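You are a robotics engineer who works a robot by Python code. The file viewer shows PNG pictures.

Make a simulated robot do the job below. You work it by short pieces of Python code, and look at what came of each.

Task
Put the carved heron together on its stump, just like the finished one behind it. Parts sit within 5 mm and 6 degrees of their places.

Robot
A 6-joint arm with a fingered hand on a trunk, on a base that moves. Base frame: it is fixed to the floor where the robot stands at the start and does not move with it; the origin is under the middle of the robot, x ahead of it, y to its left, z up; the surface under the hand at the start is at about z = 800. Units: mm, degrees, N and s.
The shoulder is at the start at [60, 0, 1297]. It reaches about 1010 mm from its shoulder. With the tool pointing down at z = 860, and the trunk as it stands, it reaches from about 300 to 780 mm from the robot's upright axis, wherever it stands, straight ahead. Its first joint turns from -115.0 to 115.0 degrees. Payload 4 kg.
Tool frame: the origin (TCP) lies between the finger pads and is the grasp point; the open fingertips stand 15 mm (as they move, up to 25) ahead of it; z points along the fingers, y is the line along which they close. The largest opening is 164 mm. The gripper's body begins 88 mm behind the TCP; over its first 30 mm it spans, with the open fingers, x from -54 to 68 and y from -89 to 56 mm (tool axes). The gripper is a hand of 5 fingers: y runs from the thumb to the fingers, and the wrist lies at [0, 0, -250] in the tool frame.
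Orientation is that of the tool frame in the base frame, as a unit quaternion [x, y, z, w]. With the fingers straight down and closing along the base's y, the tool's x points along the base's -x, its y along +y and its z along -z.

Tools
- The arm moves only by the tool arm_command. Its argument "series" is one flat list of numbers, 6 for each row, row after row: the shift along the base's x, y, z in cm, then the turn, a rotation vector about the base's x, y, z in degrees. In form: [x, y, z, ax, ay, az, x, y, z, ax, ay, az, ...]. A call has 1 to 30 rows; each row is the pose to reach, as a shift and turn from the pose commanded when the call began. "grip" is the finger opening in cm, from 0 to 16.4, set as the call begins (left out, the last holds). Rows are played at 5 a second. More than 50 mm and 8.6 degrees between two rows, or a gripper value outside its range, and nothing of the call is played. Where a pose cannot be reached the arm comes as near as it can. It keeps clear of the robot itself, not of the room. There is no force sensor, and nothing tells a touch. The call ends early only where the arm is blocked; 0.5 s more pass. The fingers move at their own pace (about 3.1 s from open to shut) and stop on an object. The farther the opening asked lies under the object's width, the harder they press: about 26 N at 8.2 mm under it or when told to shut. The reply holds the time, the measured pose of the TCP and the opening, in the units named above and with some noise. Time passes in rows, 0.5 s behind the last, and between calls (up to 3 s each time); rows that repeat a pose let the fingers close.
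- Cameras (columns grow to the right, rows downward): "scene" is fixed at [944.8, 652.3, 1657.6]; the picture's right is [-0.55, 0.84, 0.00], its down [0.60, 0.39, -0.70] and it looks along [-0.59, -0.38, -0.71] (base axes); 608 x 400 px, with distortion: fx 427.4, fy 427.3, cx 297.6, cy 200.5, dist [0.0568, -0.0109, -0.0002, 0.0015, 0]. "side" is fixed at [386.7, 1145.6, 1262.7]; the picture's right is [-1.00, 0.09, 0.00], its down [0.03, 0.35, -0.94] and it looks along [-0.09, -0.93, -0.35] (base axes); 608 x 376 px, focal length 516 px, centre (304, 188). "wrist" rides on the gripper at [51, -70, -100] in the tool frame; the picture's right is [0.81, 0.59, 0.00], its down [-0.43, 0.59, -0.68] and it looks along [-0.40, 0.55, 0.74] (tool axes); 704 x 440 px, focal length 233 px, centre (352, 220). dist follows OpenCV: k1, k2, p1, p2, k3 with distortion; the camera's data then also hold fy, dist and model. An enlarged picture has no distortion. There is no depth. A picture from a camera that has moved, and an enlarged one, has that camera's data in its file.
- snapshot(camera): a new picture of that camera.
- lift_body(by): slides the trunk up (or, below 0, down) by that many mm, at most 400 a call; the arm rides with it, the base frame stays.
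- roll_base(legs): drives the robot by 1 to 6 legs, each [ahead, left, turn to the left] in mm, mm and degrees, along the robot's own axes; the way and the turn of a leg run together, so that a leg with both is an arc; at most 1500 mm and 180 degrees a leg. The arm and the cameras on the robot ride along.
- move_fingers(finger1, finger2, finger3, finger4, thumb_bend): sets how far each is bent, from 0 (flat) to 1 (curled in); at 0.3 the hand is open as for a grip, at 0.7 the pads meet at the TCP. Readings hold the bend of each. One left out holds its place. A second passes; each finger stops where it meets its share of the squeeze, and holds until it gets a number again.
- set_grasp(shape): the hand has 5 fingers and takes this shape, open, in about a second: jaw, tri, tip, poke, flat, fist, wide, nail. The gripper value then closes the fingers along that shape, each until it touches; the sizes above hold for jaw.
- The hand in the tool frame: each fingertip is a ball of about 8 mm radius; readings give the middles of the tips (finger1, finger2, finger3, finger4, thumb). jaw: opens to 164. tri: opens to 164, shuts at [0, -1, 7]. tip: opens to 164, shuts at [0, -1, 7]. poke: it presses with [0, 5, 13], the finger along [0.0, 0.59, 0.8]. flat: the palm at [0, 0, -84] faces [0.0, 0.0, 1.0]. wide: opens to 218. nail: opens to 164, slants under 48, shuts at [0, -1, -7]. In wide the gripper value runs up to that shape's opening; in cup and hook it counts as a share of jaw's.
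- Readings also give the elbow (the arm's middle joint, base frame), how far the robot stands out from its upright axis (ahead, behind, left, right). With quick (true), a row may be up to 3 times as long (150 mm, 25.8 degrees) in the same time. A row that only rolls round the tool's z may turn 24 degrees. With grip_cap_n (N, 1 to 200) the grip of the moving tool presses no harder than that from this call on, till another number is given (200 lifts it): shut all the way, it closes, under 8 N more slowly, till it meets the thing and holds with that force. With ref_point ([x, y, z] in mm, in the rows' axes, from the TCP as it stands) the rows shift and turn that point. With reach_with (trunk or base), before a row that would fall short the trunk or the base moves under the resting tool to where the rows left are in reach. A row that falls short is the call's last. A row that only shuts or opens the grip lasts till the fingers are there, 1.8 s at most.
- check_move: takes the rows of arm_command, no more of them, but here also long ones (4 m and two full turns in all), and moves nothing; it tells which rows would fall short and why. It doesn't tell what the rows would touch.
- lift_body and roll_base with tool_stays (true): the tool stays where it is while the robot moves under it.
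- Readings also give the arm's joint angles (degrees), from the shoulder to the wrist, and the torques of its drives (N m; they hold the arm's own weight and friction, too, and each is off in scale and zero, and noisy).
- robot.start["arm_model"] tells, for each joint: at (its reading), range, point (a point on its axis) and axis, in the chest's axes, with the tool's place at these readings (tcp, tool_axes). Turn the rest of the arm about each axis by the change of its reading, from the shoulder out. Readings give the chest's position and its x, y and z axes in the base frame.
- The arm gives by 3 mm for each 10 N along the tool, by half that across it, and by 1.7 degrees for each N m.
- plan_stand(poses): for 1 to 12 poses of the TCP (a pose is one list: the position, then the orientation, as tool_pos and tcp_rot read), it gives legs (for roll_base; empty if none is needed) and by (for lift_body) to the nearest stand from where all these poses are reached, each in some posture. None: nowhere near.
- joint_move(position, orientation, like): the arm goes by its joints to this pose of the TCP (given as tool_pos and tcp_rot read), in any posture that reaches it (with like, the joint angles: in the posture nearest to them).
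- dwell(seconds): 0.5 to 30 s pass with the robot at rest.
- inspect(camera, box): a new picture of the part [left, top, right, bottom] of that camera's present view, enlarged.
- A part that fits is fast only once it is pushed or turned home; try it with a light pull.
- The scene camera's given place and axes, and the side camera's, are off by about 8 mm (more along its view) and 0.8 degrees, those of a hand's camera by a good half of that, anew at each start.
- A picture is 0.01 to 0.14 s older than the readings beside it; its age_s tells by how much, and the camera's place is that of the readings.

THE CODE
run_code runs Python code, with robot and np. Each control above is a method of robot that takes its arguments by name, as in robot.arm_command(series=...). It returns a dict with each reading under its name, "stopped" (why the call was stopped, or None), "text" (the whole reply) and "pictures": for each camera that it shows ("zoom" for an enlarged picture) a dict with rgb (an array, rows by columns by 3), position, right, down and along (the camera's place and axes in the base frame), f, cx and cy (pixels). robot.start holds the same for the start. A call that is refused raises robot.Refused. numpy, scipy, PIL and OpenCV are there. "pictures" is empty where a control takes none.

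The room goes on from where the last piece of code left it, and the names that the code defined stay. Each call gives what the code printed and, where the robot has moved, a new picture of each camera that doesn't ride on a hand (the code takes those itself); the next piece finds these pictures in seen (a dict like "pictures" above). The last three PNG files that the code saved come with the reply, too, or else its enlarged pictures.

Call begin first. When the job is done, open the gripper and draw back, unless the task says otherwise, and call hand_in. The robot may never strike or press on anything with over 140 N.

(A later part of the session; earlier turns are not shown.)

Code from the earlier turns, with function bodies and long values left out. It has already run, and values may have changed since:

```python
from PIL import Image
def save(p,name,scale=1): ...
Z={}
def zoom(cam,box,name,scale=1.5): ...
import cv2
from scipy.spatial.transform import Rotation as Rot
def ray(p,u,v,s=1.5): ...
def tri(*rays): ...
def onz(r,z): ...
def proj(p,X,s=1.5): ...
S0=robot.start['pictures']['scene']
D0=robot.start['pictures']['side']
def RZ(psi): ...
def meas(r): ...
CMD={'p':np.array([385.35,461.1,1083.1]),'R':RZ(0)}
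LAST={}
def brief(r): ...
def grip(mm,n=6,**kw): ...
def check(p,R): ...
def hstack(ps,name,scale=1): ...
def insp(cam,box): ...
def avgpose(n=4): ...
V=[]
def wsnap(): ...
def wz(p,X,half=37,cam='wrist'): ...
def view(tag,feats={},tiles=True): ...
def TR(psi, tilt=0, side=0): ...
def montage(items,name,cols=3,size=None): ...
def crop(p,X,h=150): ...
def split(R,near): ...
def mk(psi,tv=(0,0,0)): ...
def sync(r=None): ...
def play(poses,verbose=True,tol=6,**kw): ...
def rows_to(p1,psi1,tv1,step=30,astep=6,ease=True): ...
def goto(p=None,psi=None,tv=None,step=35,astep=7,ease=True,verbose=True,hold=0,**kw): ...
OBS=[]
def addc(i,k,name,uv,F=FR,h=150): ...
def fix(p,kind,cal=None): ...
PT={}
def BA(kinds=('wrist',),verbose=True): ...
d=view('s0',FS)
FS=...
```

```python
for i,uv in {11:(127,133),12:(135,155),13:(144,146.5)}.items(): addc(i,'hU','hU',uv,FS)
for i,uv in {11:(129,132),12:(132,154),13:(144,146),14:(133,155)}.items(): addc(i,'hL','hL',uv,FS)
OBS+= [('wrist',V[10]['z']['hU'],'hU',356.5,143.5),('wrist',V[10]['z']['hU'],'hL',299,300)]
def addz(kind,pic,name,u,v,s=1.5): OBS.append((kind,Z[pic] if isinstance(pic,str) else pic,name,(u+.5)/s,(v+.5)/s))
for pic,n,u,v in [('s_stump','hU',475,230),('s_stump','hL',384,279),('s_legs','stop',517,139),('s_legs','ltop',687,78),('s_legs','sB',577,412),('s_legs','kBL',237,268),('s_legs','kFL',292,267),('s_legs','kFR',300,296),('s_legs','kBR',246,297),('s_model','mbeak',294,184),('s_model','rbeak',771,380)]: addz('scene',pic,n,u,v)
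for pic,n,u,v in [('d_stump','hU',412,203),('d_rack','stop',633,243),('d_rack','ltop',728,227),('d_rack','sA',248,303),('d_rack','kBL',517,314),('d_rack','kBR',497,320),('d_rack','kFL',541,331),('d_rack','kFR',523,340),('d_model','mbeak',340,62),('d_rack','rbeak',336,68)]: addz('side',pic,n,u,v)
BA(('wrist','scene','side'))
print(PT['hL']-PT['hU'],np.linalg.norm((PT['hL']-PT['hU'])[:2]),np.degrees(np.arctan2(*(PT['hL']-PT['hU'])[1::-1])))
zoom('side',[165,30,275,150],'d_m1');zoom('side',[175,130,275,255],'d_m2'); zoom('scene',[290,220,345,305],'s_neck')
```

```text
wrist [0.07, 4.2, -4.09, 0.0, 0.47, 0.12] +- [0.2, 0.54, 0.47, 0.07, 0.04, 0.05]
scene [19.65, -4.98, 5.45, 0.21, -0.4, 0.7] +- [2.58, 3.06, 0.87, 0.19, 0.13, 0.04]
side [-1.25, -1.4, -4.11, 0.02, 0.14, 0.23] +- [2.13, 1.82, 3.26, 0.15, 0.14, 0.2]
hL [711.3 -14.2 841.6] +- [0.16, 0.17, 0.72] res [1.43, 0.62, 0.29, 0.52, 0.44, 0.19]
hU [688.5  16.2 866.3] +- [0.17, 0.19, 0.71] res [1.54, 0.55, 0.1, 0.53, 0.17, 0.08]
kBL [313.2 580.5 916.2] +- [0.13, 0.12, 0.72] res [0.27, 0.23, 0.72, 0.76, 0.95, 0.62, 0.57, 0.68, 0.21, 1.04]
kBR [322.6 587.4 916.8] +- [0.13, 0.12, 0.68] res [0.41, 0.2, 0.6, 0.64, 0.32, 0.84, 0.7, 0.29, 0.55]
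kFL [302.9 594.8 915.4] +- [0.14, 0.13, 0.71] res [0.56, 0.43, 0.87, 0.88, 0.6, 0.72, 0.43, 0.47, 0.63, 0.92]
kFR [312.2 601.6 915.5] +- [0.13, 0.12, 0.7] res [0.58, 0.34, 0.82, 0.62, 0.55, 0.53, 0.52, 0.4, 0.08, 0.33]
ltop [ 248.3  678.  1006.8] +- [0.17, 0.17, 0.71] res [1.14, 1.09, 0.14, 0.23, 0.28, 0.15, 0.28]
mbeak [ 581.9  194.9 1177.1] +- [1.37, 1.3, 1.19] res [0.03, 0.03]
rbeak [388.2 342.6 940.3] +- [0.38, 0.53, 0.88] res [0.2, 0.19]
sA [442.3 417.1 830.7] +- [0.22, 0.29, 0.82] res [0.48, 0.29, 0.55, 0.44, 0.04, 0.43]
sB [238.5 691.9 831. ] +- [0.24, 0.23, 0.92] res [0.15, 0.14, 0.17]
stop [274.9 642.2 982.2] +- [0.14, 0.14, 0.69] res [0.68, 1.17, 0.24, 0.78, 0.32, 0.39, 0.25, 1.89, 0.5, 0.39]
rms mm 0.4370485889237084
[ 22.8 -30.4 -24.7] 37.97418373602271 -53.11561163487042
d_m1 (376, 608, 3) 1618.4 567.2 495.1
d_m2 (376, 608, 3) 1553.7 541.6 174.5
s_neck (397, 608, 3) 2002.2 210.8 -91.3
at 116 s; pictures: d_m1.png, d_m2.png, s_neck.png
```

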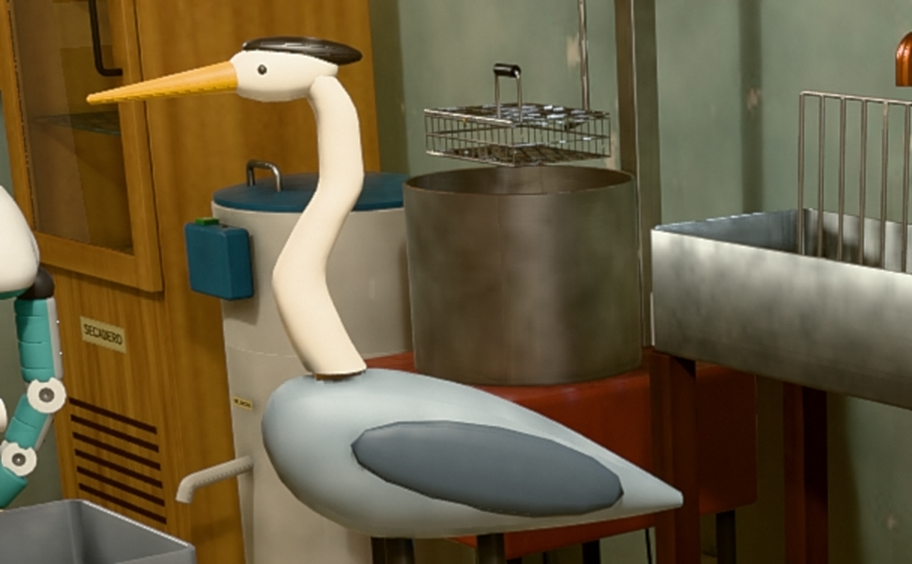

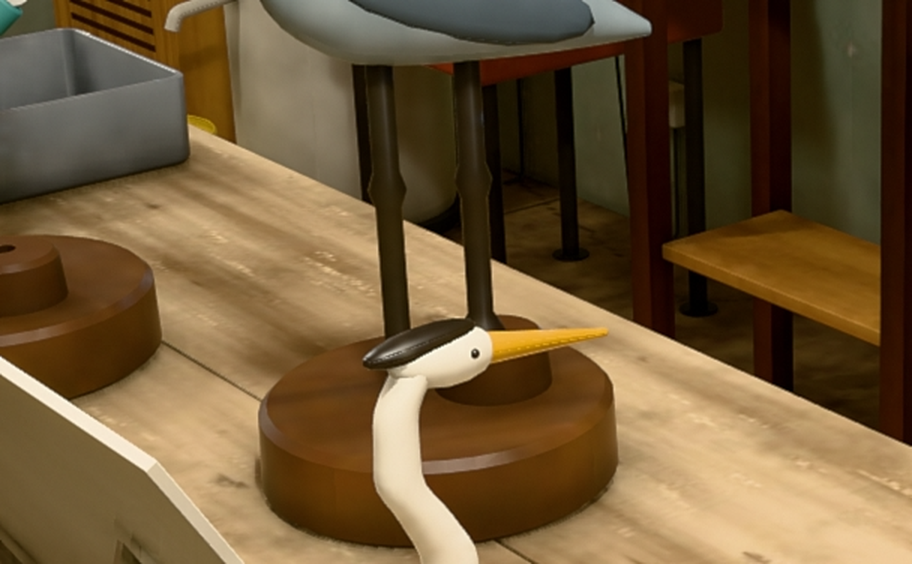

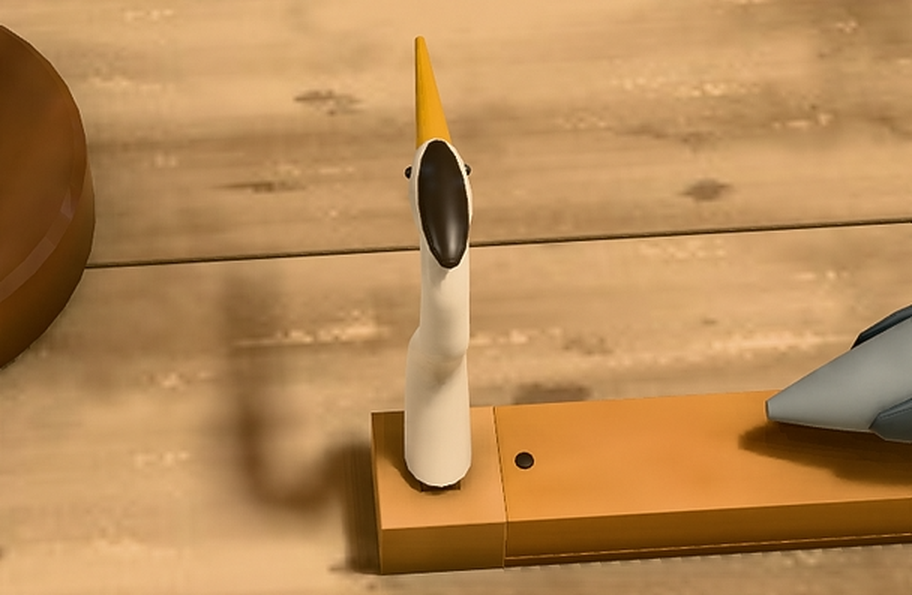

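```python
def camM(p):
    M=np.array([p['right'],p['down'],p['along']],float).T; U,_,Vt=np.linalg.svd(M); return U@Vt
HE_R=Rot.from_matrix([d['pose'][1].as_matrix().T@camM(d['full']) for d in V]).mean()
HE_t=np.mean([d['pose'][1].inv().apply(d['full']['position']-d['pose'][0]) for d in V],0)
print(HE_t,HE_R.as_matrix().round(4).tolist())
def toolpose(p):
    R=Rot.from_matrix(camM(p))*HE_R.inv(); return np.array(p['position'])-R.apply(HE_t),R
def to_tool(p,X):
    t,R=toolpose(p); return R.inv().apply(np.array(X)-t)
def settle(p,psi=None,tv=(0,0,0),n=3,tol=0.25,verbose=True):
    p=np.array(p,float); psi=CMD['psi'] if psi is None else psi; Rt=mk(psi,tv)
    for i in range(n):
        t,R=toolpose(wsnap()); e=p-t; er=(Rt*R.inv())
        if np.abs(e).max()<tol and er.magnitude()<np.radians(0.12): break
        play([(CMD['p']+e,er*CMD['R'])]*2,verbose=False)
    t,R=toolpose(wsnap())
    if verbose: print('settled',t,'err',(t-p).round(2).tolist(),'rot',(R*Rt.inv()).as_rotvec(degrees=True).round(2).tolist(),'cmd off',CMD['p']-p)
    return t,R
def to_rack(psi):
    goto([660,-30,1380],(CMD['psi']+psi)/2,(0,0,0),verbose=False)
    goto([430,340,1400],psi,verbose=False)
    goto([320,540,1300],psi,verbose=False)
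goto([700,-20,1200],30,verbose=False)
print(check([660,-30,1380],0))
to_rack(0)
goto([248.3,678,1100],0.6,grip=3.0); goto([248.3,678,1040])
settle([248.3,678,1040],0.6)
w=wsnap(); z=wz(w,PT['ltop'],60); save(z,'a.png',1.5)
hstack([insp('side',[340,180,440,300]),insp('scene',[440,180,530,270])],'b.png')
print(proj(fix(z,'wrist'),PT['ltop']))
```

```text
[  51.1  -70.5 -100. ] [[0.8089, -0.4327, -0.3981], [0.5879, 0.5949, 0.5481], [-0.0003, -0.6774, 0.7356]]
every row is in reach
fingertips at the last pose, as now bent (base frame): [[649.0, -34.0, 1373.0], [653.0, -19.0, 1373.0], [669.0, -19.0, 1373.0], [673.0, -34.0, 1373.0], [661.0, -43.0, 1373.0]]
t 130.4 pos [ 247.8  679.1 1099.8] err [-0.5  1.1 -0.2] roterr [0.23, 0.12, -0.03] w 29.4 stop None
t 131.4 pos [ 247.3  679.  1040.3] err [-1.   1.   0.3] roterr [0.23, 0.12, -0.03] w 29.4 stop None
settled [ 246.4  677.3 1040.6] err [-1.89, -0.66, 0.6] rot [0.22, 0.17, -0.22] cmd off [-1.7 -1.5 -0.2]
[516.4 302.6]
at 133 s; pictures: scene, side, a.png, b.png
```

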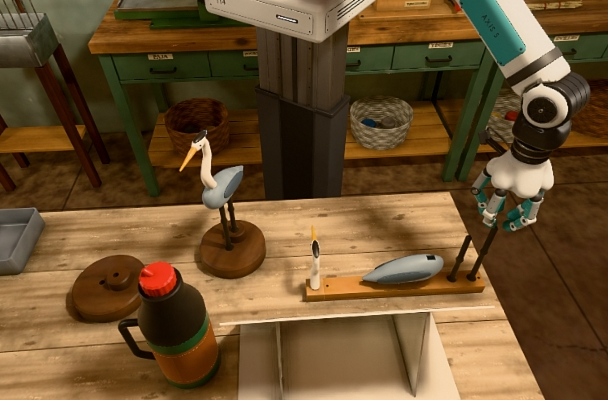

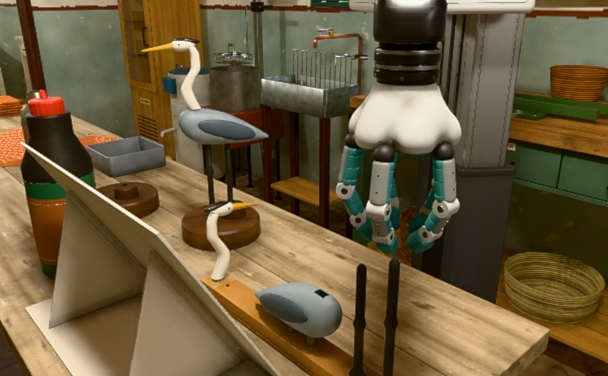

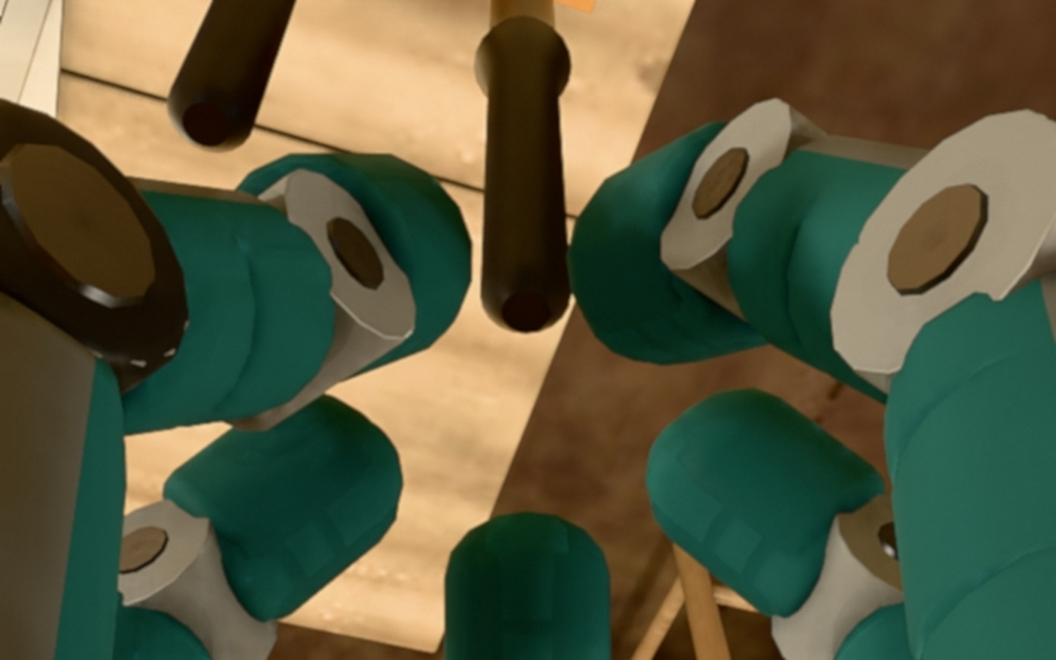

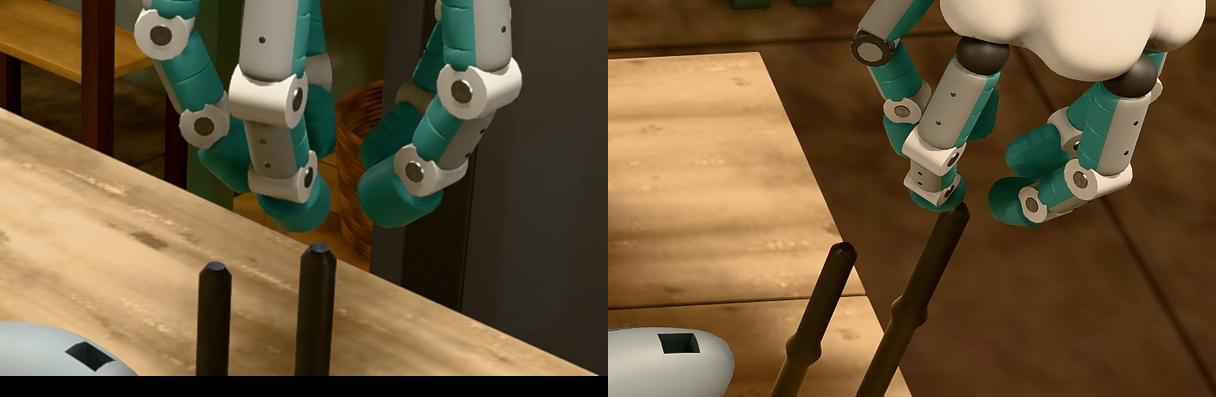

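```python
X=onz(ray(fix(z,'wrist'),526.5,312.5),1006.8); print(X,to_tool(z,X))
def st(lab=''):
    r=LAST['r']; t,R=toolpose(wsnap()); print(lab,'cmd',CMD['p'],'meas',t,'e',(t-CMD['p']).round(1),'rot',(R*RZ(CMD['psi']).inv()).as_rotvec(degrees=True).round(2).tolist(),r['joint angles'],r['chest position'])
for i in range(3):
    LAST['r']=robot.dwell(seconds=1); st('dwell')
for i in range(5):
    play([(CMD['p']+[1,0,0],CMD['R'])]*2,verbose=False); st('+x')
for i in range(5):
    play([(CMD['p']+[-1,0,0],CMD['R'])]*2,verbose=False); st('-x')
for i in range(4):
    play([(CMD['p']+[0,1,0],CMD['R'])]*2,verbose=False); st('+y')
for i in range(4):
    play([(CMD['p']+[0,-1,0],CMD['R'])]*2,verbose=False); st('-y')
```

```text
[ 248.1  680.  1006.8] [-1.8  2.5 33.8]
dwell cmd [ 246.6  676.5 1039.8] meas [ 246.6  677.5 1040.8] e [0.1 1.  0.9] rot [0.19, 0.18, 0.06] [-74.4, 70.6, 0.0, 55.2, 0.4, 53.9, -16.1] [1.5, 4.6, 1417.0]
dwell cmd [ 246.6  676.5 1039.8] meas [ 246.5  677.5 1040.8] e [-0.   1.   0.9] rot [0.19, 0.18, 0.06] [-74.4, 70.6, 0.0, 55.2, 0.4, 53.9, -16.1] [1.5, 4.6, 1417.0]
dwell cmd [ 246.6  676.5 1039.8] meas [ 246.5  677.5 1040.8] e [-0.   1.   0.9] rot [0.19, 0.18, 0.06] [-74.4, 70.6, 0.0, 55.2, 0.4, 53.9, -16.1] [1.5, 4.6, 1417.0]
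+x cmd [ 247.6  676.5 1039.8] meas [ 247.5  676.9 1041.7] e [-0.1  0.3  1.9] rot [0.24, 0.27, 0.04] [-74.3, 70.6, 0.0, 55.2, 0.4, 53.9, -16.3] [1.5, 4.6, 1417.0]
+x cmd [ 248.6  676.5 1039.8] meas [ 248.   677.1 1041.5] e [-0.6  0.6  1.6] rot [0.26, 0.27, 0.03] [-74.3, 70.6, 0.0, 55.0, 0.4, 54.0, -16.3] [1.5, 4.6, 1417.0]
+x cmd [ 249.6  676.5 1039.8] meas [ 251.   676.7 1040.1] e [1.4 0.1 0.3] rot [0.23, 0.26, 0.07] [-74.1, 70.7, 0.0, 54.8, 0.5, 54.1, -16.5] [1.6, 4.6, 1417.0]
+x cmd [ 250.6  676.5 1039.8] meas [ 251.4  676.9 1039.9] e [0.8 0.3 0.1] rot [0.22, 0.25, 0.07] [-74.1, 70.8, 0.0, 54.7, 0.4, 54.1, -16.5] [1.5, 4.6, 1417.0]
+x cmd [ 251.6  676.5 1039.8] meas [ 253.8  676.2 1039.8] e [ 2.2 -0.3 -0. ] rot [0.13, 0.26, -0.04] [-73.9, 70.9, 0.0, 54.5, 0.5, 54.2, -16.7] [1.6, 4.6, 1417.0]
-x cmd [ 250.6  676.5 1039.8] meas [ 253.1  676.9 1040.1] e [2.5 0.4 0.3] rot [0.15, 0.28, 0.04] [-74.0, 70.8, 0.0, 54.6, 0.4, 54.2, -16.6] [1.5, 4.6, 1417.0]
-x cmd [ 249.6  676.5 1039.8] meas [ 252.   676.1 1040.5] e [ 2.4 -0.4  0.6] rot [0.16, 0.25, 0.04] [-74.1, 70.9, 0.0, 54.7, 0.4, 54.1, -16.5] [1.5, 4.6, 1417.0]
-x cmd [ 248.6  676.5 1039.8] meas [ 250.9  678.1 1041.4] e [2.3 1.5 1.6] rot [0.28, 0.34, -0.05] [-74.2, 70.8, 0.0, 54.8, 0.4, 54.1, -16.4] [1.5, 4.6, 1417.0]
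-x cmd [ 247.6  676.5 1039.8] meas [ 249.1  676.6 1039.8] e [ 1.5  0.1 -0. ] rot [0.16, 0.23, 0.02] [-74.3, 70.8, 0.0, 54.9, 0.4, 54.0, -16.3] [1.5, 4.6, 1417.0]
-x cmd [ 246.6  676.5 1039.8] meas [ 249.3  677.9 1041. ] e [2.8 1.3 1.1] rot [0.21, 0.31, -0.04] [-74.3, 70.6, 0.0, 55.2, 0.4, 53.9, -16.3] [1.5, 4.6, 1417.0]
+y cmd [ 246.6  677.5 1039.8] meas [ 248.2  678.5 1039.3] e [ 1.6  1.  -0.6] rot [0.18, 0.28, 0.08] [-74.4, 70.8, 0.0, 54.7, 0.4, 54.1, -16.2] [1.5, 4.6, 1417.0]
+y cmd [ 246.6  678.5 1039.8] meas [ 248.4  678.7 1041.4] e [1.8 0.1 1.6] rot [0.24, 0.31, -0.07] [-74.4, 71.1, 0.0, 54.2, 0.4, 54.4, -16.2] [1.5, 4.6, 1417.0]
+y cmd [ 246.6  679.5 1039.8] meas [ 247.5  680.4 1038.8] e [ 0.9  0.8 -1.1] rot [0.18, 0.28, 0.11] [-74.4, 71.3, 0.0, 53.8, 0.4, 54.6, -16.1] [1.5, 4.6, 1417.0]
+y cmd [ 246.6  680.5 1039.8] meas [ 247.6  682.  1039.3] e [ 1.   1.5 -0.5] rot [0.13, 0.23, -0.03] [-74.4, 71.7, 0.0, 53.1, 0.4, 54.9, -16.1] [1.5, 4.6, 1417.0]
-y cmd [ 246.6  679.5 1039.8] meas [ 249.5  678.7 1040.7] e [ 3.  -0.8  0.9] rot [0.16, 0.28, 0.01] [-74.4, 71.3, 0.0, 53.7, 0.4, 54.6, -16.2] [1.5, 4.6, 1417.0]
-y cmd [ 246.6  678.5 1039.8] meas [ 248.   678.7 1039.1] e [ 1.4  0.2 -0.7] rot [0.25, 0.3, 0.06] [-74.4, 71.2, 0.0, 54.1, 0.4, 54.3, -16.2] [1.5, 4.6, 1417.0]
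-y cmd [ 246.6  677.5 1039.8] meas [ 248.2  679.2 1039.5] e [ 1.6  1.6 -0.4] rot [0.19, 0.18, 0.01] [-74.4, 71.0, 0.0, 54.4, 0.4, 54.3, -16.2] [1.5, 4.6, 1417.0]
-y cmd [ 246.6  676.5 1039.8] meas [ 248.   677.7 1039.7] e [ 1.4  1.2 -0.2] rot [0.18, 0.27, -0.04] [-74.4, 70.8, 0.0, 54.9, 0.4, 54.0, -16.2] [1.5, 4.6, 1417.0]
at 146 s; pictures: scene, side
```

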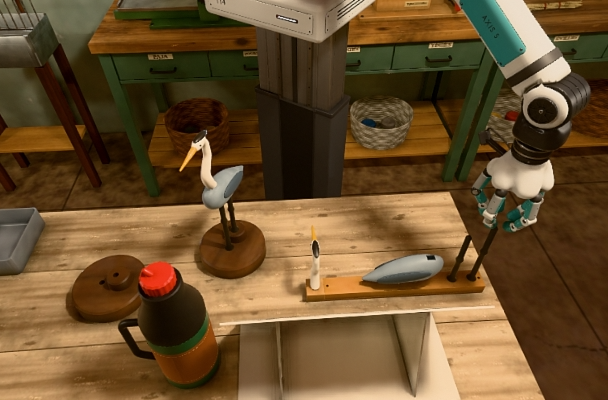

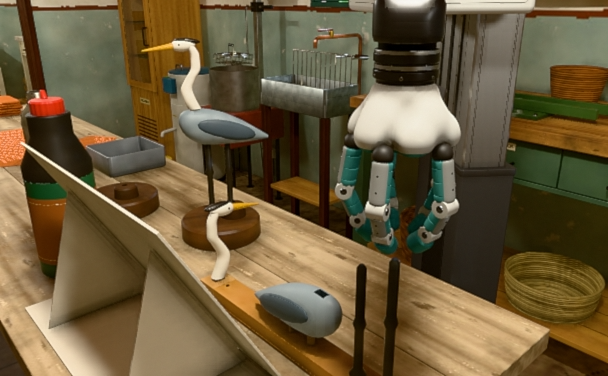

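```python
def track(im0,uv,im1,h=40):
    u,v=int(uv[0]),int(uv[1]); g0=cv2.cvtColor(im0,cv2.COLOR_RGB2GRAY).astype(np.float32); g1=cv2.cvtColor(im1,cv2.COLOR_RGB2GRAY).astype(np.float32)
    m=cv2.matchTemplate(g1,g0[v-h:v+h,u-h:u+h],cv2.TM_CCOEFF_NORMED); y,x=np.unravel_index(m.argmax(),m.shape)
    dx=0.5*(m[y,x-1]-m[y,x+1])/(m[y,x-1]-2*m[y,x]+m[y,x+1]); dy=0.5*(m[y-1,x]-m[y+1,x])/(m[y-1,x]-2*m[y,x]+m[y+1,x])
    return np.array([x+dx+h+uv[0]-u,y+dy+h+uv[1]-v]),m.max()
w=wsnap(); u,v=proj(fix(w,'wrist'),PT['stop'],1); box=[u-60,v-37.5,u+60,v+37.5]
z0=insp('wrist',box); save(z0,'a.png'); uv0=proj(fix(z0,'wrist'),PT['stop'],1); print(uv0)
for dlt in [(1,0,0)]*4+[(0,0,0)]*3+[(-1,0,0)]*4+[(0,1,0)]*3+[(0,-1,0)]*3:
    play([(CMD['p']+dlt,CMD['R'])]*2,verbose=False)
    z1=insp('wrist',box); uv,c=track(z0['rgb'],uv0-[0,20],z1['rgb'],45); uv=uv+[0,20]
    X=onz(ray(fix(z0,'wrist'),*uv,1),PT['stop'][2]); real=(PT['stop']-X)[:2]
    print(dlt,'cmd',(CMD['p']-[246.6,676.5,1039.8]).round(1),'seen',real.round(2).tolist(),'read',(toolpose(z1)[0]-toolpose(z0)[0]).round(1),round(float(c),3))
```

```text
[351.9 219.7]
(1, 0, 0) cmd [1. 0. 0.] seen [1.69, 0.83] read [2.  1.3 2. ] 0.981
(1, 0, 0) cmd [2. 0. 0.] seen [3.04, 0.9] read [2.5 0.5 0.5] 0.976
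(1, 0, 0) cmd [3. 0. 0.] seen [3.48, 0.22] read [ 3.4 -0.2 -0.2] 0.977
(1, 0, 0) cmd [4. 0. 0.] seen [4.43, 0.68] read [3. 0. 1.] 0.973
(0, 0, 0) cmd [4. 0. 0.] seen [4.49, 0.73] read [3.2 0.1 0.7] 0.973
(0, 0, 0) cmd [4. 0. 0.] seen [4.68, 0.71] read [3.5 0.1 0.5] 0.973
(0, 0, 0) cmd [4. 0. 0.] seen [4.68, 0.76] read [3.4 0.1 0.6] 0.973
(-1, 0, 0) cmd [3. 0. 0.] seen [4.04, 0.2] read [ 3.5 -0.6  1.3] 0.975
(-1, 0, 0) cmd [2. 0. 0.] seen [2.18, 0.9] read [ 1.8  0.8 -0.2] 0.979
(-1, 0, 0) cmd [1. 0. 0.] seen [1.26, 0.31] read [ 1.7 -0.2 -0.2] 0.986
(-1, 0, 0) cmd [-0.  0.  0.] seen [0.16, 0.58] read [-0.2 -1.  -0.5] 0.997
(0, 1, 0) cmd [-0.  1.  0.] seen [0.14, 0.46] read [-0.2 -1.1 -0.5] 0.997
(0, 1, 0) cmd [-0.  2.  0.] seen [-0.25, 1.5] read [ 0.1  1.4 -0.3] 0.994
(0, 1, 0) cmd [-0.  3.  0.] seen [-0.86, 2.21] read [-0.8  1.8 -1.3] 0.994
(0, -1, 0) cmd [-0.  2.  0.] seen [0.43, 1.93] read [-0.6  2.9  0.8] 0.985
(0, -1, 0) cmd [-0.  1.  0.] seen [-0.14, 1.23] read [-1.1  2.3  0.4] 0.995
(0, -1, 0) cmd [-0.  0.  0.] seen [0.3, -0.97] read [ 0.6 -2.1 -0.1] 0.997
at 156 s; pictures: scene, side, a.png
```

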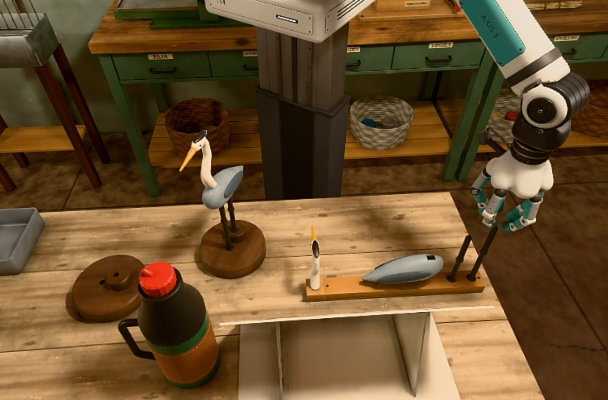

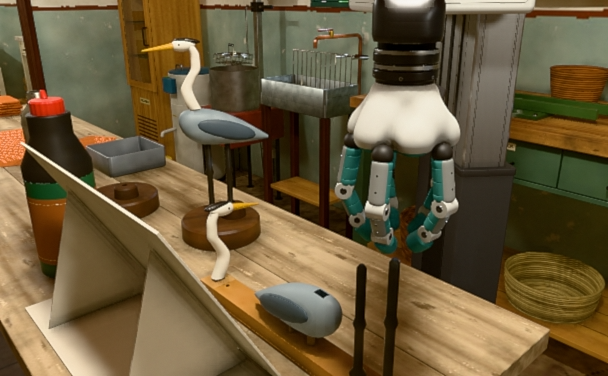

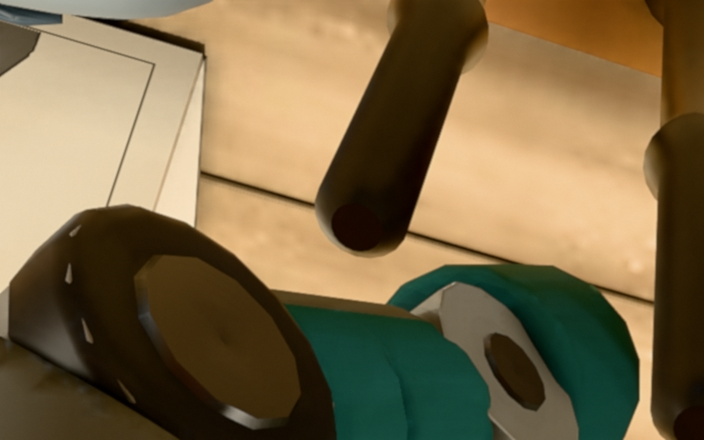

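```python
goto([247.3,678.0,990],0.6,(0,0,0),step=15)
def mark(p,pts,name,kind='wrist',s=1.5,cols=None):
    im=np.array(Image.fromarray(p['rgb']).resize((int(p['rgb'].shape[1]*s),int(p['rgb'].shape[0]*s)),Image.LANCZOS))
    q=fix(p,kind)
    for i,X in enumerate(pts):
        u,v=proj(q,X,s)-0.5
        if abs(u)<5000 and abs(v)<5000: cv2.drawMarker(im,(int(round(u)),int(round(v))),(255,0,255) if cols is None else cols[i],cv2.MARKER_CROSS,9,1)
    if name: save(im,name)
    return im
w=insp('wrist',[232,110,472,260]); t,R=toolpose(w)
mark(w,[t+R.apply([0,0,k]) for k in (-17,7,60,159)],'a.png')
hstack([insp('side',[340,220,440,340]),insp('scene',[440,190,530,280])],'b.png'); print(t)
```

```text
t 156.9 pos [247.6 678.6 990.2] err [0.3 0.6 0.2] roterr [0.11, 0.34, 0.2] w 29.4 stop None
[249.6 678.8 989.9]
at 157 s; pictures: scene, side, a.png, b.png
```

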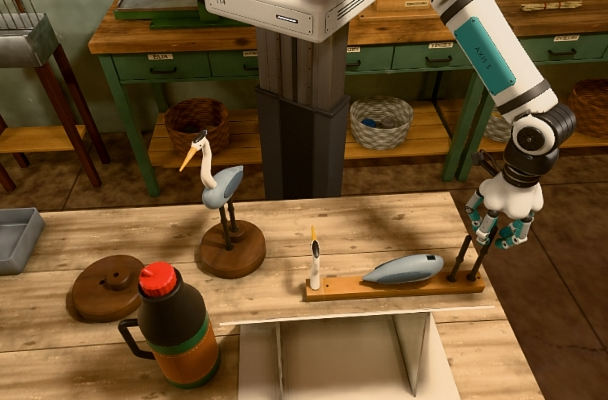

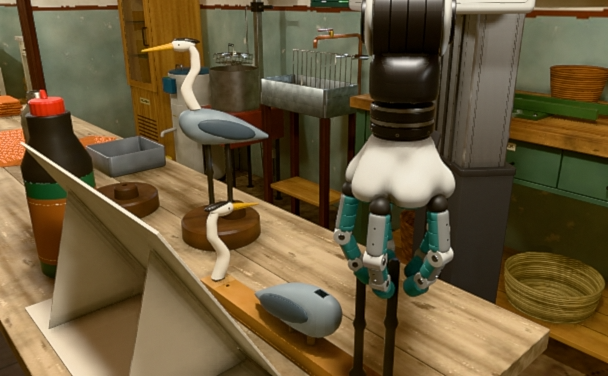

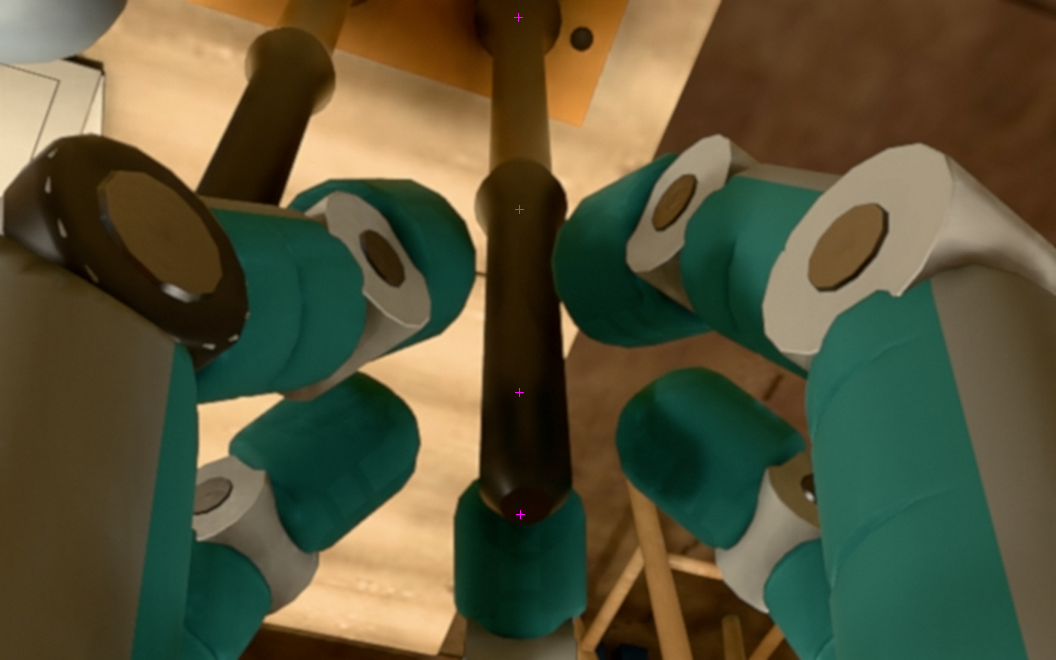

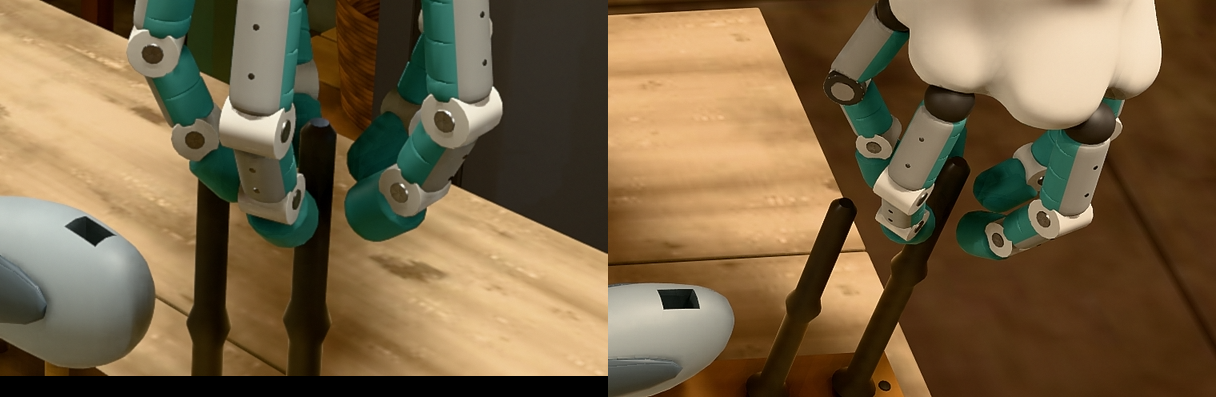

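```python
r=grip(0,10,grip_cap_n=20); print(r['fingertips'],r['bend'])
w=insp('wrist',[232,110,472,260]); t,R=toolpose(w)
mark(w,[t+R.apply([0,0,k]) for k in (-17,7,60,159)],'a.png')
hstack([insp('side',[340,220,440,376]),insp('scene',[440,190,530,295])],'b.png'); print(t)
```

```text
t 159.9 pos [247.7 678.7 990.3] err [0.4 0.7 0.3] roterr [0.11, 0.34, 0.09] w 2.9 stop None
[[9.2, -3.0, 7.2], [7.0, 8.8, 6.9], [-7.0, 9.2, 7.1], [-8.9, -2.6, 6.5], [-0.5, -9.2, 6.6]] [0.69, 0.68, 0.68, 0.69, 0.69]
[249.7 678.9 990.1]
at 160 s; pictures: scene, side, a.png, b.png
```

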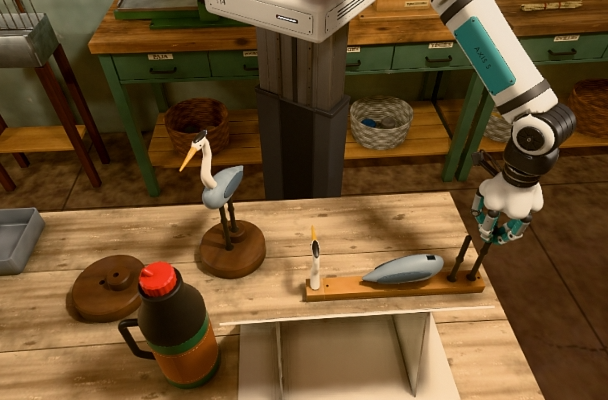

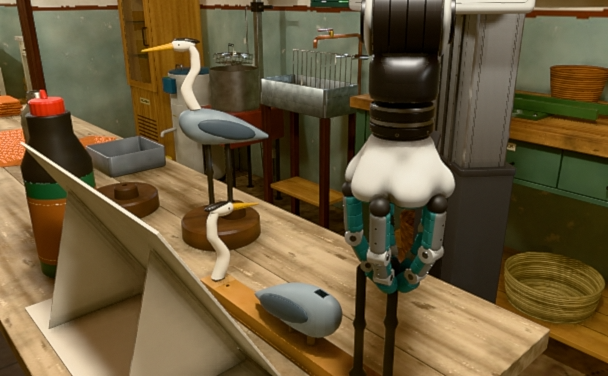

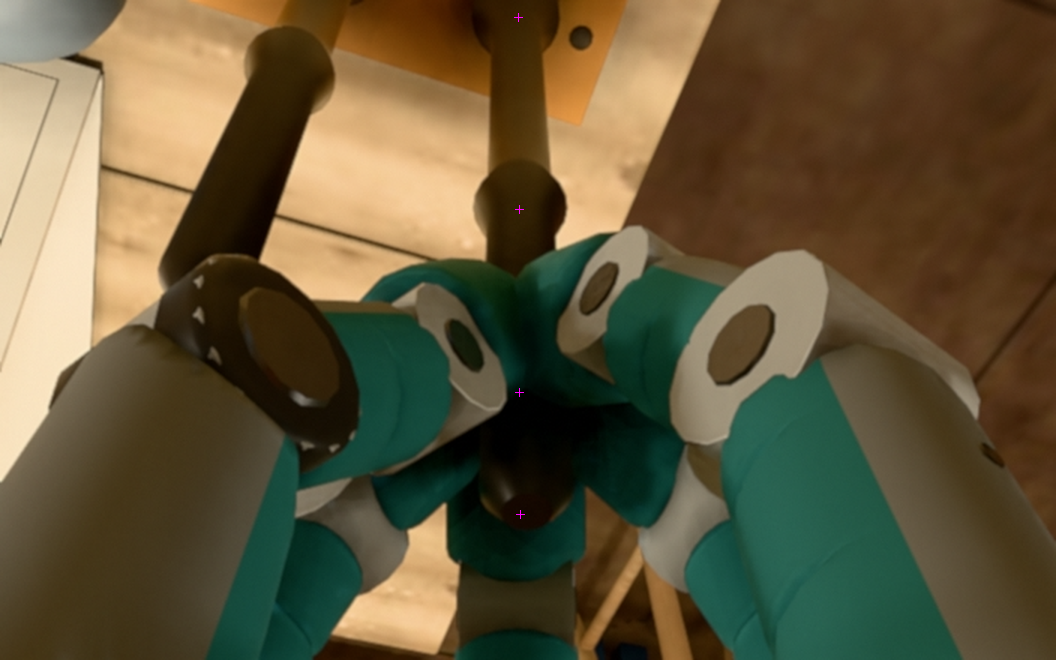

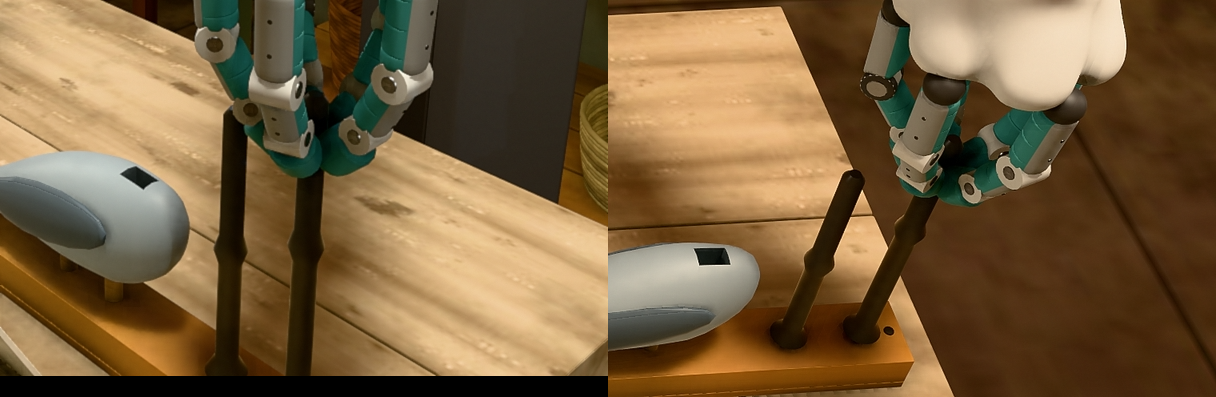

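```python
goto(CMD['p']+[0,0,30],step=5,ease=False)
goto(CMD['p']+[0,0,40],step=15)
r=LAST['r'];print(r['fingertips'])
w=insp('wrist',[232,90,472,240]); t,R=toolpose(w)
mark(w,[t+R.apply([0,0,k]) for k in (-17,7,60,159)],'a.png')
hstack([insp('side',[340,190,440,376]),insp('scene',[440,160,530,295])],'b.png'); print(t)
sd=seen['side'];sc=seen['scene']
tip=t+R.apply([0,0,165])
zs=wz(fix(D0,'side'),tip,31,'side'); zc=wz(fix(S0,'scene'),tip,33,'scene')
hstack([mark(zs,[t+R.apply([0,0,k]) for k in (139,159,179)],None,'side',1),mark(zc,[t+R.apply([0,0,k]) for k in (139,159,179)],None,'scene',1)],'c.png',1.25)
```

```text
t 161.7 pos [ 247.6  678.4 1019.9] err [ 0.3  0.4 -0.1] roterr [0.11, 0.34, 0.32] w 2.9 stop None
t 162.9 pos [ 248.3  678.1 1060.7] err [1.  0.1 0.7] roterr [0.11, 0.34, 0.32] w 3.0 stop None
[[9.2, -3.0, 7.2], [7.0, 8.8, 6.9], [-7.0, 9.2, 7.1], [-10.4, -3.4, 6.6], [-0.5, -9.2, 6.6]]
[ 249.2  678.5 1059.9]
at 163 s; pictures: scene, side, a.png, b.png, c.png
```

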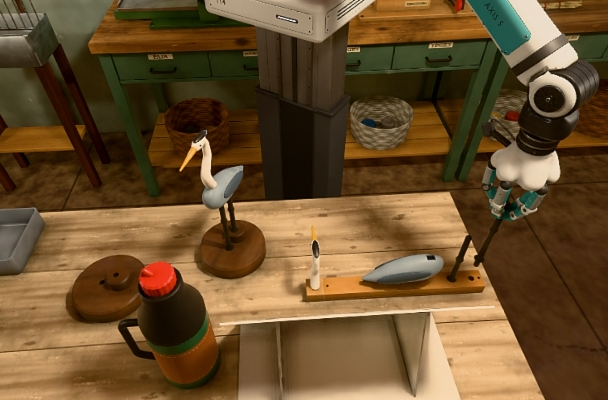

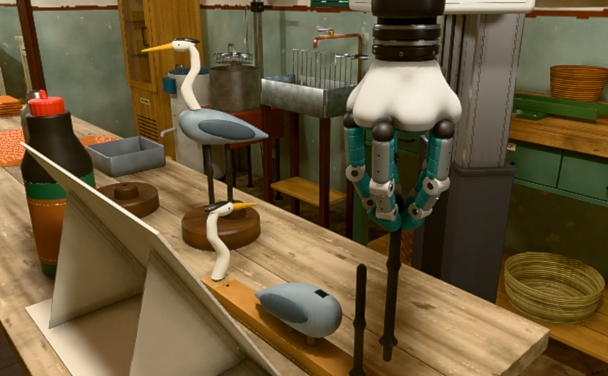

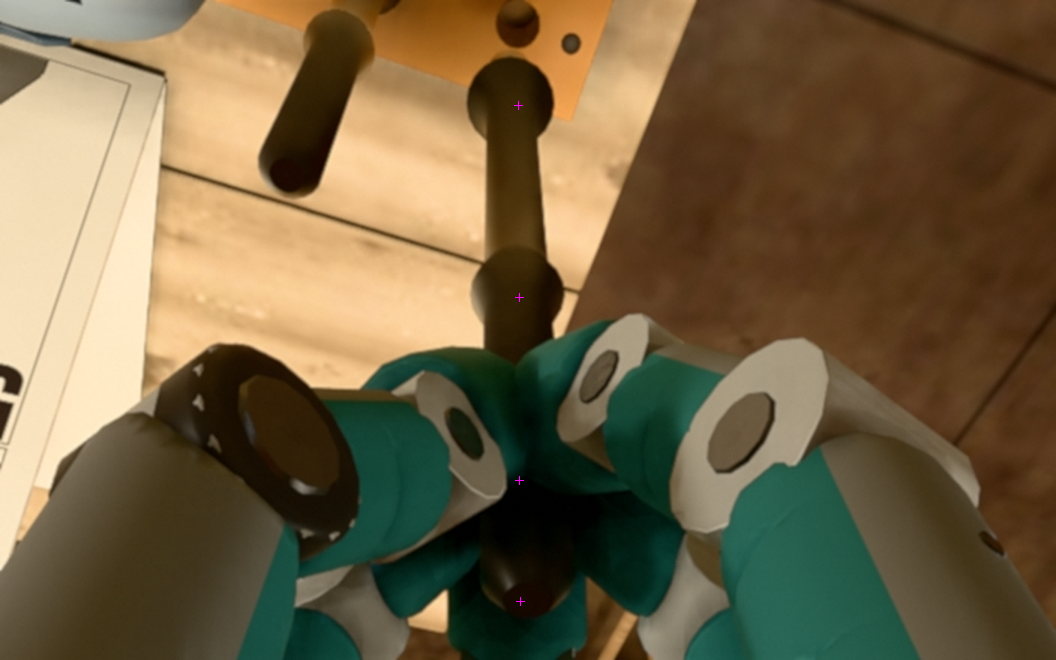

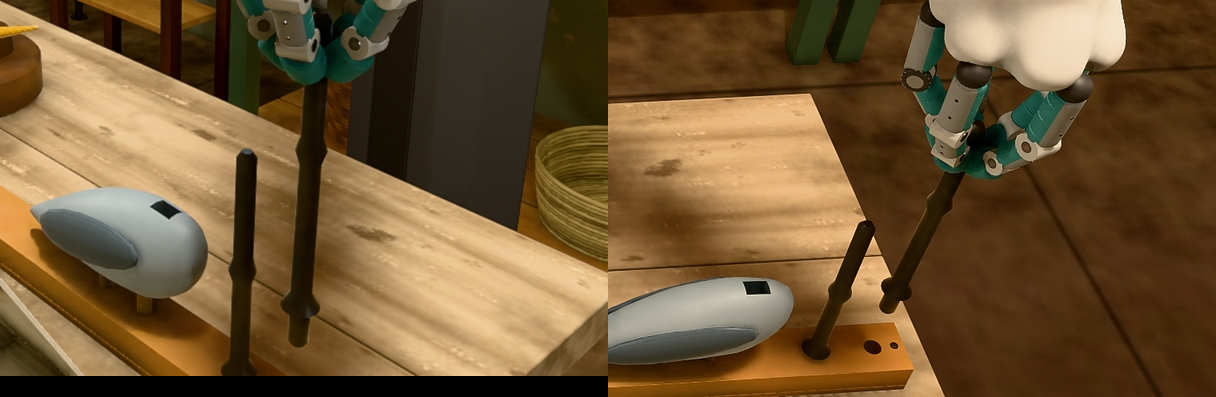

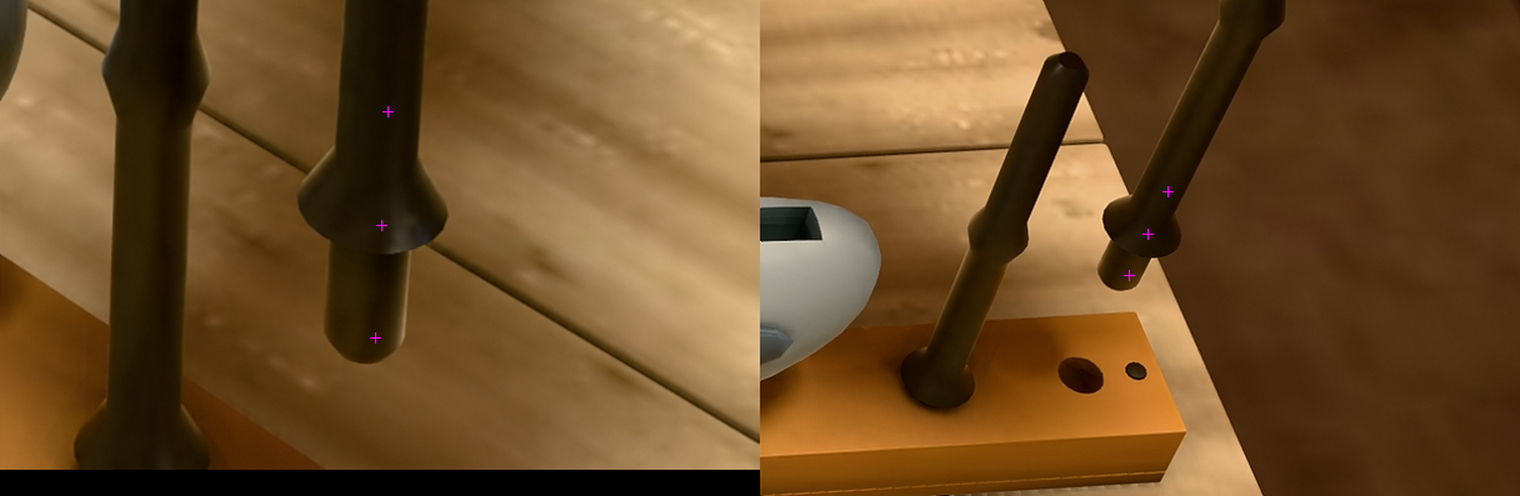

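```python
WP=[[290,540,1390],[440,200,1430],[570,-50,1410],[690,-30,1300]]
for q in WP: print(check(q,-30)[:60])
def path(pts,psi1,step=30,astep=6,**kw):
    P=np.array([CMD['p']]+[np.array(p,float) for p in pts]); L=np.r_[0,np.cumsum(np.linalg.norm(np.diff(P,axis=0),axis=1))]
    psi0,tv0=split(CMD['R'],CMD['psi'])
    n=int(max(L[-1]/step,abs(psi1-psi0)/astep))+6
    v=np.minimum(1,np.minimum(np.arange(1,n+1),np.arange(n,0,-1))/5); s=np.cumsum(v)/v.sum()
    Q=np.array([np.interp(s*L[-1],L,P[:,k]) for k in range(3)]).T
    ps=[(q,mk(psi0+(psi1-psi0)*t,tv0*(1-t))) for q,t in zip(Q,s)]
    for q,t in zip(Q,s): assert abs(np.degrees(np.arctan2(q[1],q[0]))-(psi0+(psi1-psi0)*t)-90)<168
    while ps:
        ch,ps=ps[:26],ps[26:]; r=play(ch,verbose=not ps,**kw)
    return r
goto([248,678,1230],step=30)
path(WP+[[710,-14.2,1150]],-70)
goto([710,-14.2,1065],step=20)
def axis_pts(w,ks): t,R=toolpose(w); return [t+R.apply([0,0,k]) for k in ks]
def three(X,pts,tag='',hw=(37,31,33)):
    w=wsnap(); zw=wz(fix(w,'wrist'),X,hw[0]); zs=wz(fix(D0,'side'),X,hw[1],'side'); zc=wz(fix(S0,'scene'),X,hw[2],'scene')
    mark(zw,pts,'a.png','wrist');mark(zs,pts,'b.png','side');mark(zc,pts,'c.png','scene')
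    return zw,zs,zc
w=wsnap(); zw,zs,zc=three(PT['hL']+[0,0,35],axis_pts(w,(60,159,181))+[PT['hL'],PT['hU']]); print(toolpose(w)[0])
```

```text
every row is in reach
fingertips at the last pose, as now be
every row is in reach
fingertips at the last pose, as now be
every row is in reach
fingertips at the last pose, as now be
every row is in reach
fingertips at the last pose, as now be
t 165.3 pos [ 248.2  678.8 1230.6] err [0.2 0.8 0.6] roterr [0.11, 0.34, 0.32] w 2.8 stop None
t 175.3 pos [ 711.4  -12.8 1150.5] err [1.4 1.4 0.5] roterr [0.13, 0.19, 0.2] w 3.2 stop None
t 177.2 pos [ 712.7  -14.3 1064.9] err [ 2.7 -0.1 -0.1] roterr [0.13, 0.19, 0.2] w 3.3 stop None
[ 712.9  -14.6 1064.3]
at 177 s; pictures: scene, side, a.png, b.png, c.png
```

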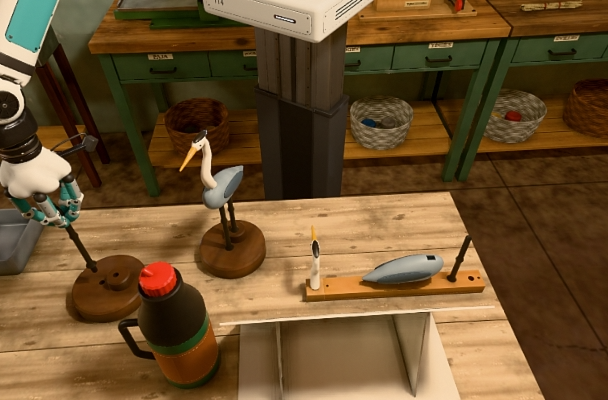

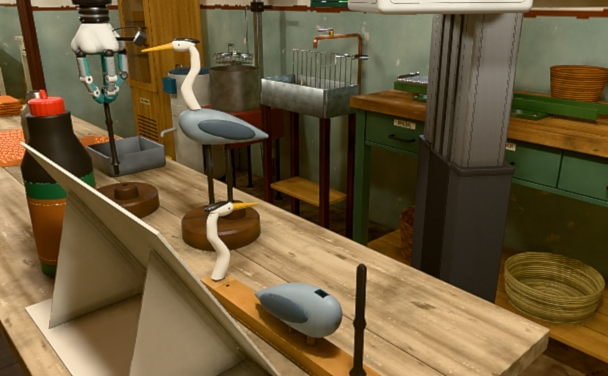

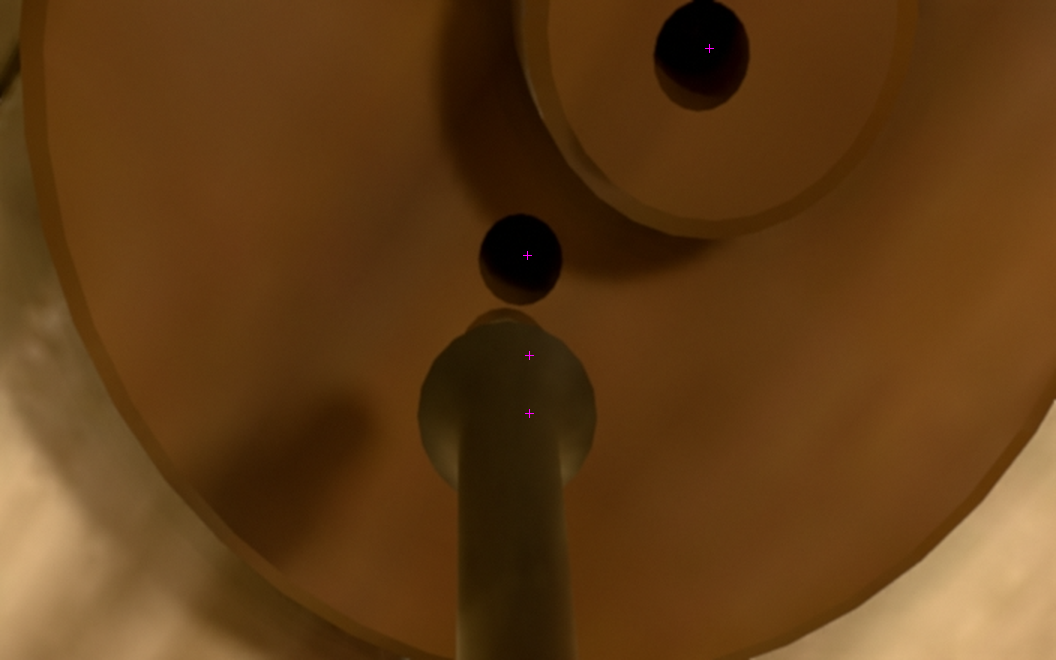

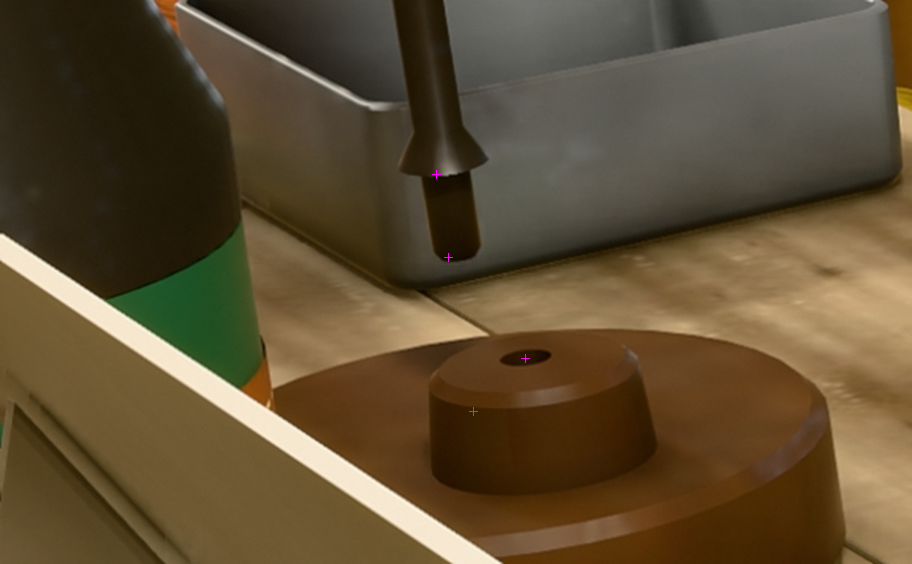

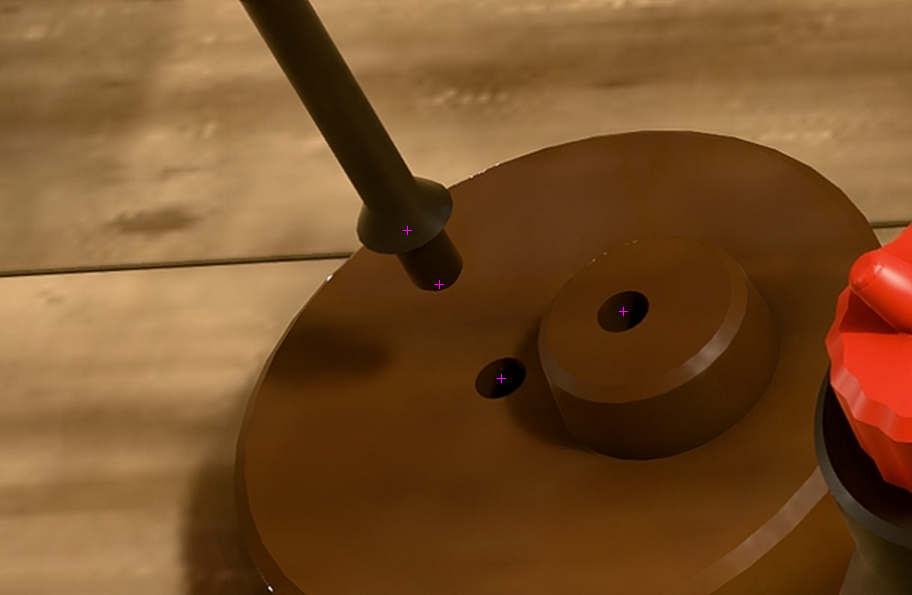

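```python
def R3(p,kind,u,v,s=1.5): return ray(fix(p,kind),u+.5,v+.5,s)
rw=R3(zw,'wrist',507,410); rs=R3(zs,'side',443.5,163); rc=R3(zc,'scene',405,215)
F,e=tri(rs,rc); print('foot fixed cams',F,e, 'wrist',onz(rw,F[2]))
Hw=onz(R3(zw,'wrist',520.5,259),PT['hL'][2]); print('hole wrist',Hw,PT['hL'])
print('offset fixed',(F-PT['hL']),'offset wrist',onz(rw,F[2])-Hw, 'tool',to_tool(zw,onz(rw,F[2])))
print('tip',tri(R3(zs,'side',456.5,258),R3(zc,'scene',438,274)))
```

```text
foot fixed cams [710.6 -15.9 907.8] [0.2 0.2] wrist [710.6 -16.6 907.8]
hole wrist [711.5 -15.2 841.6] [711.3 -14.2 841.6]
offset fixed [-0.6 -1.8 66.2] offset wrist [-0.9 -1.4 66.2] tool [ -1.5  -2.5 156.5]
tip (array([710.8, -17.4, 882.2]), array([0.5, 0.5]))
at 177 s; pictures: none, as the robot has not moved
```

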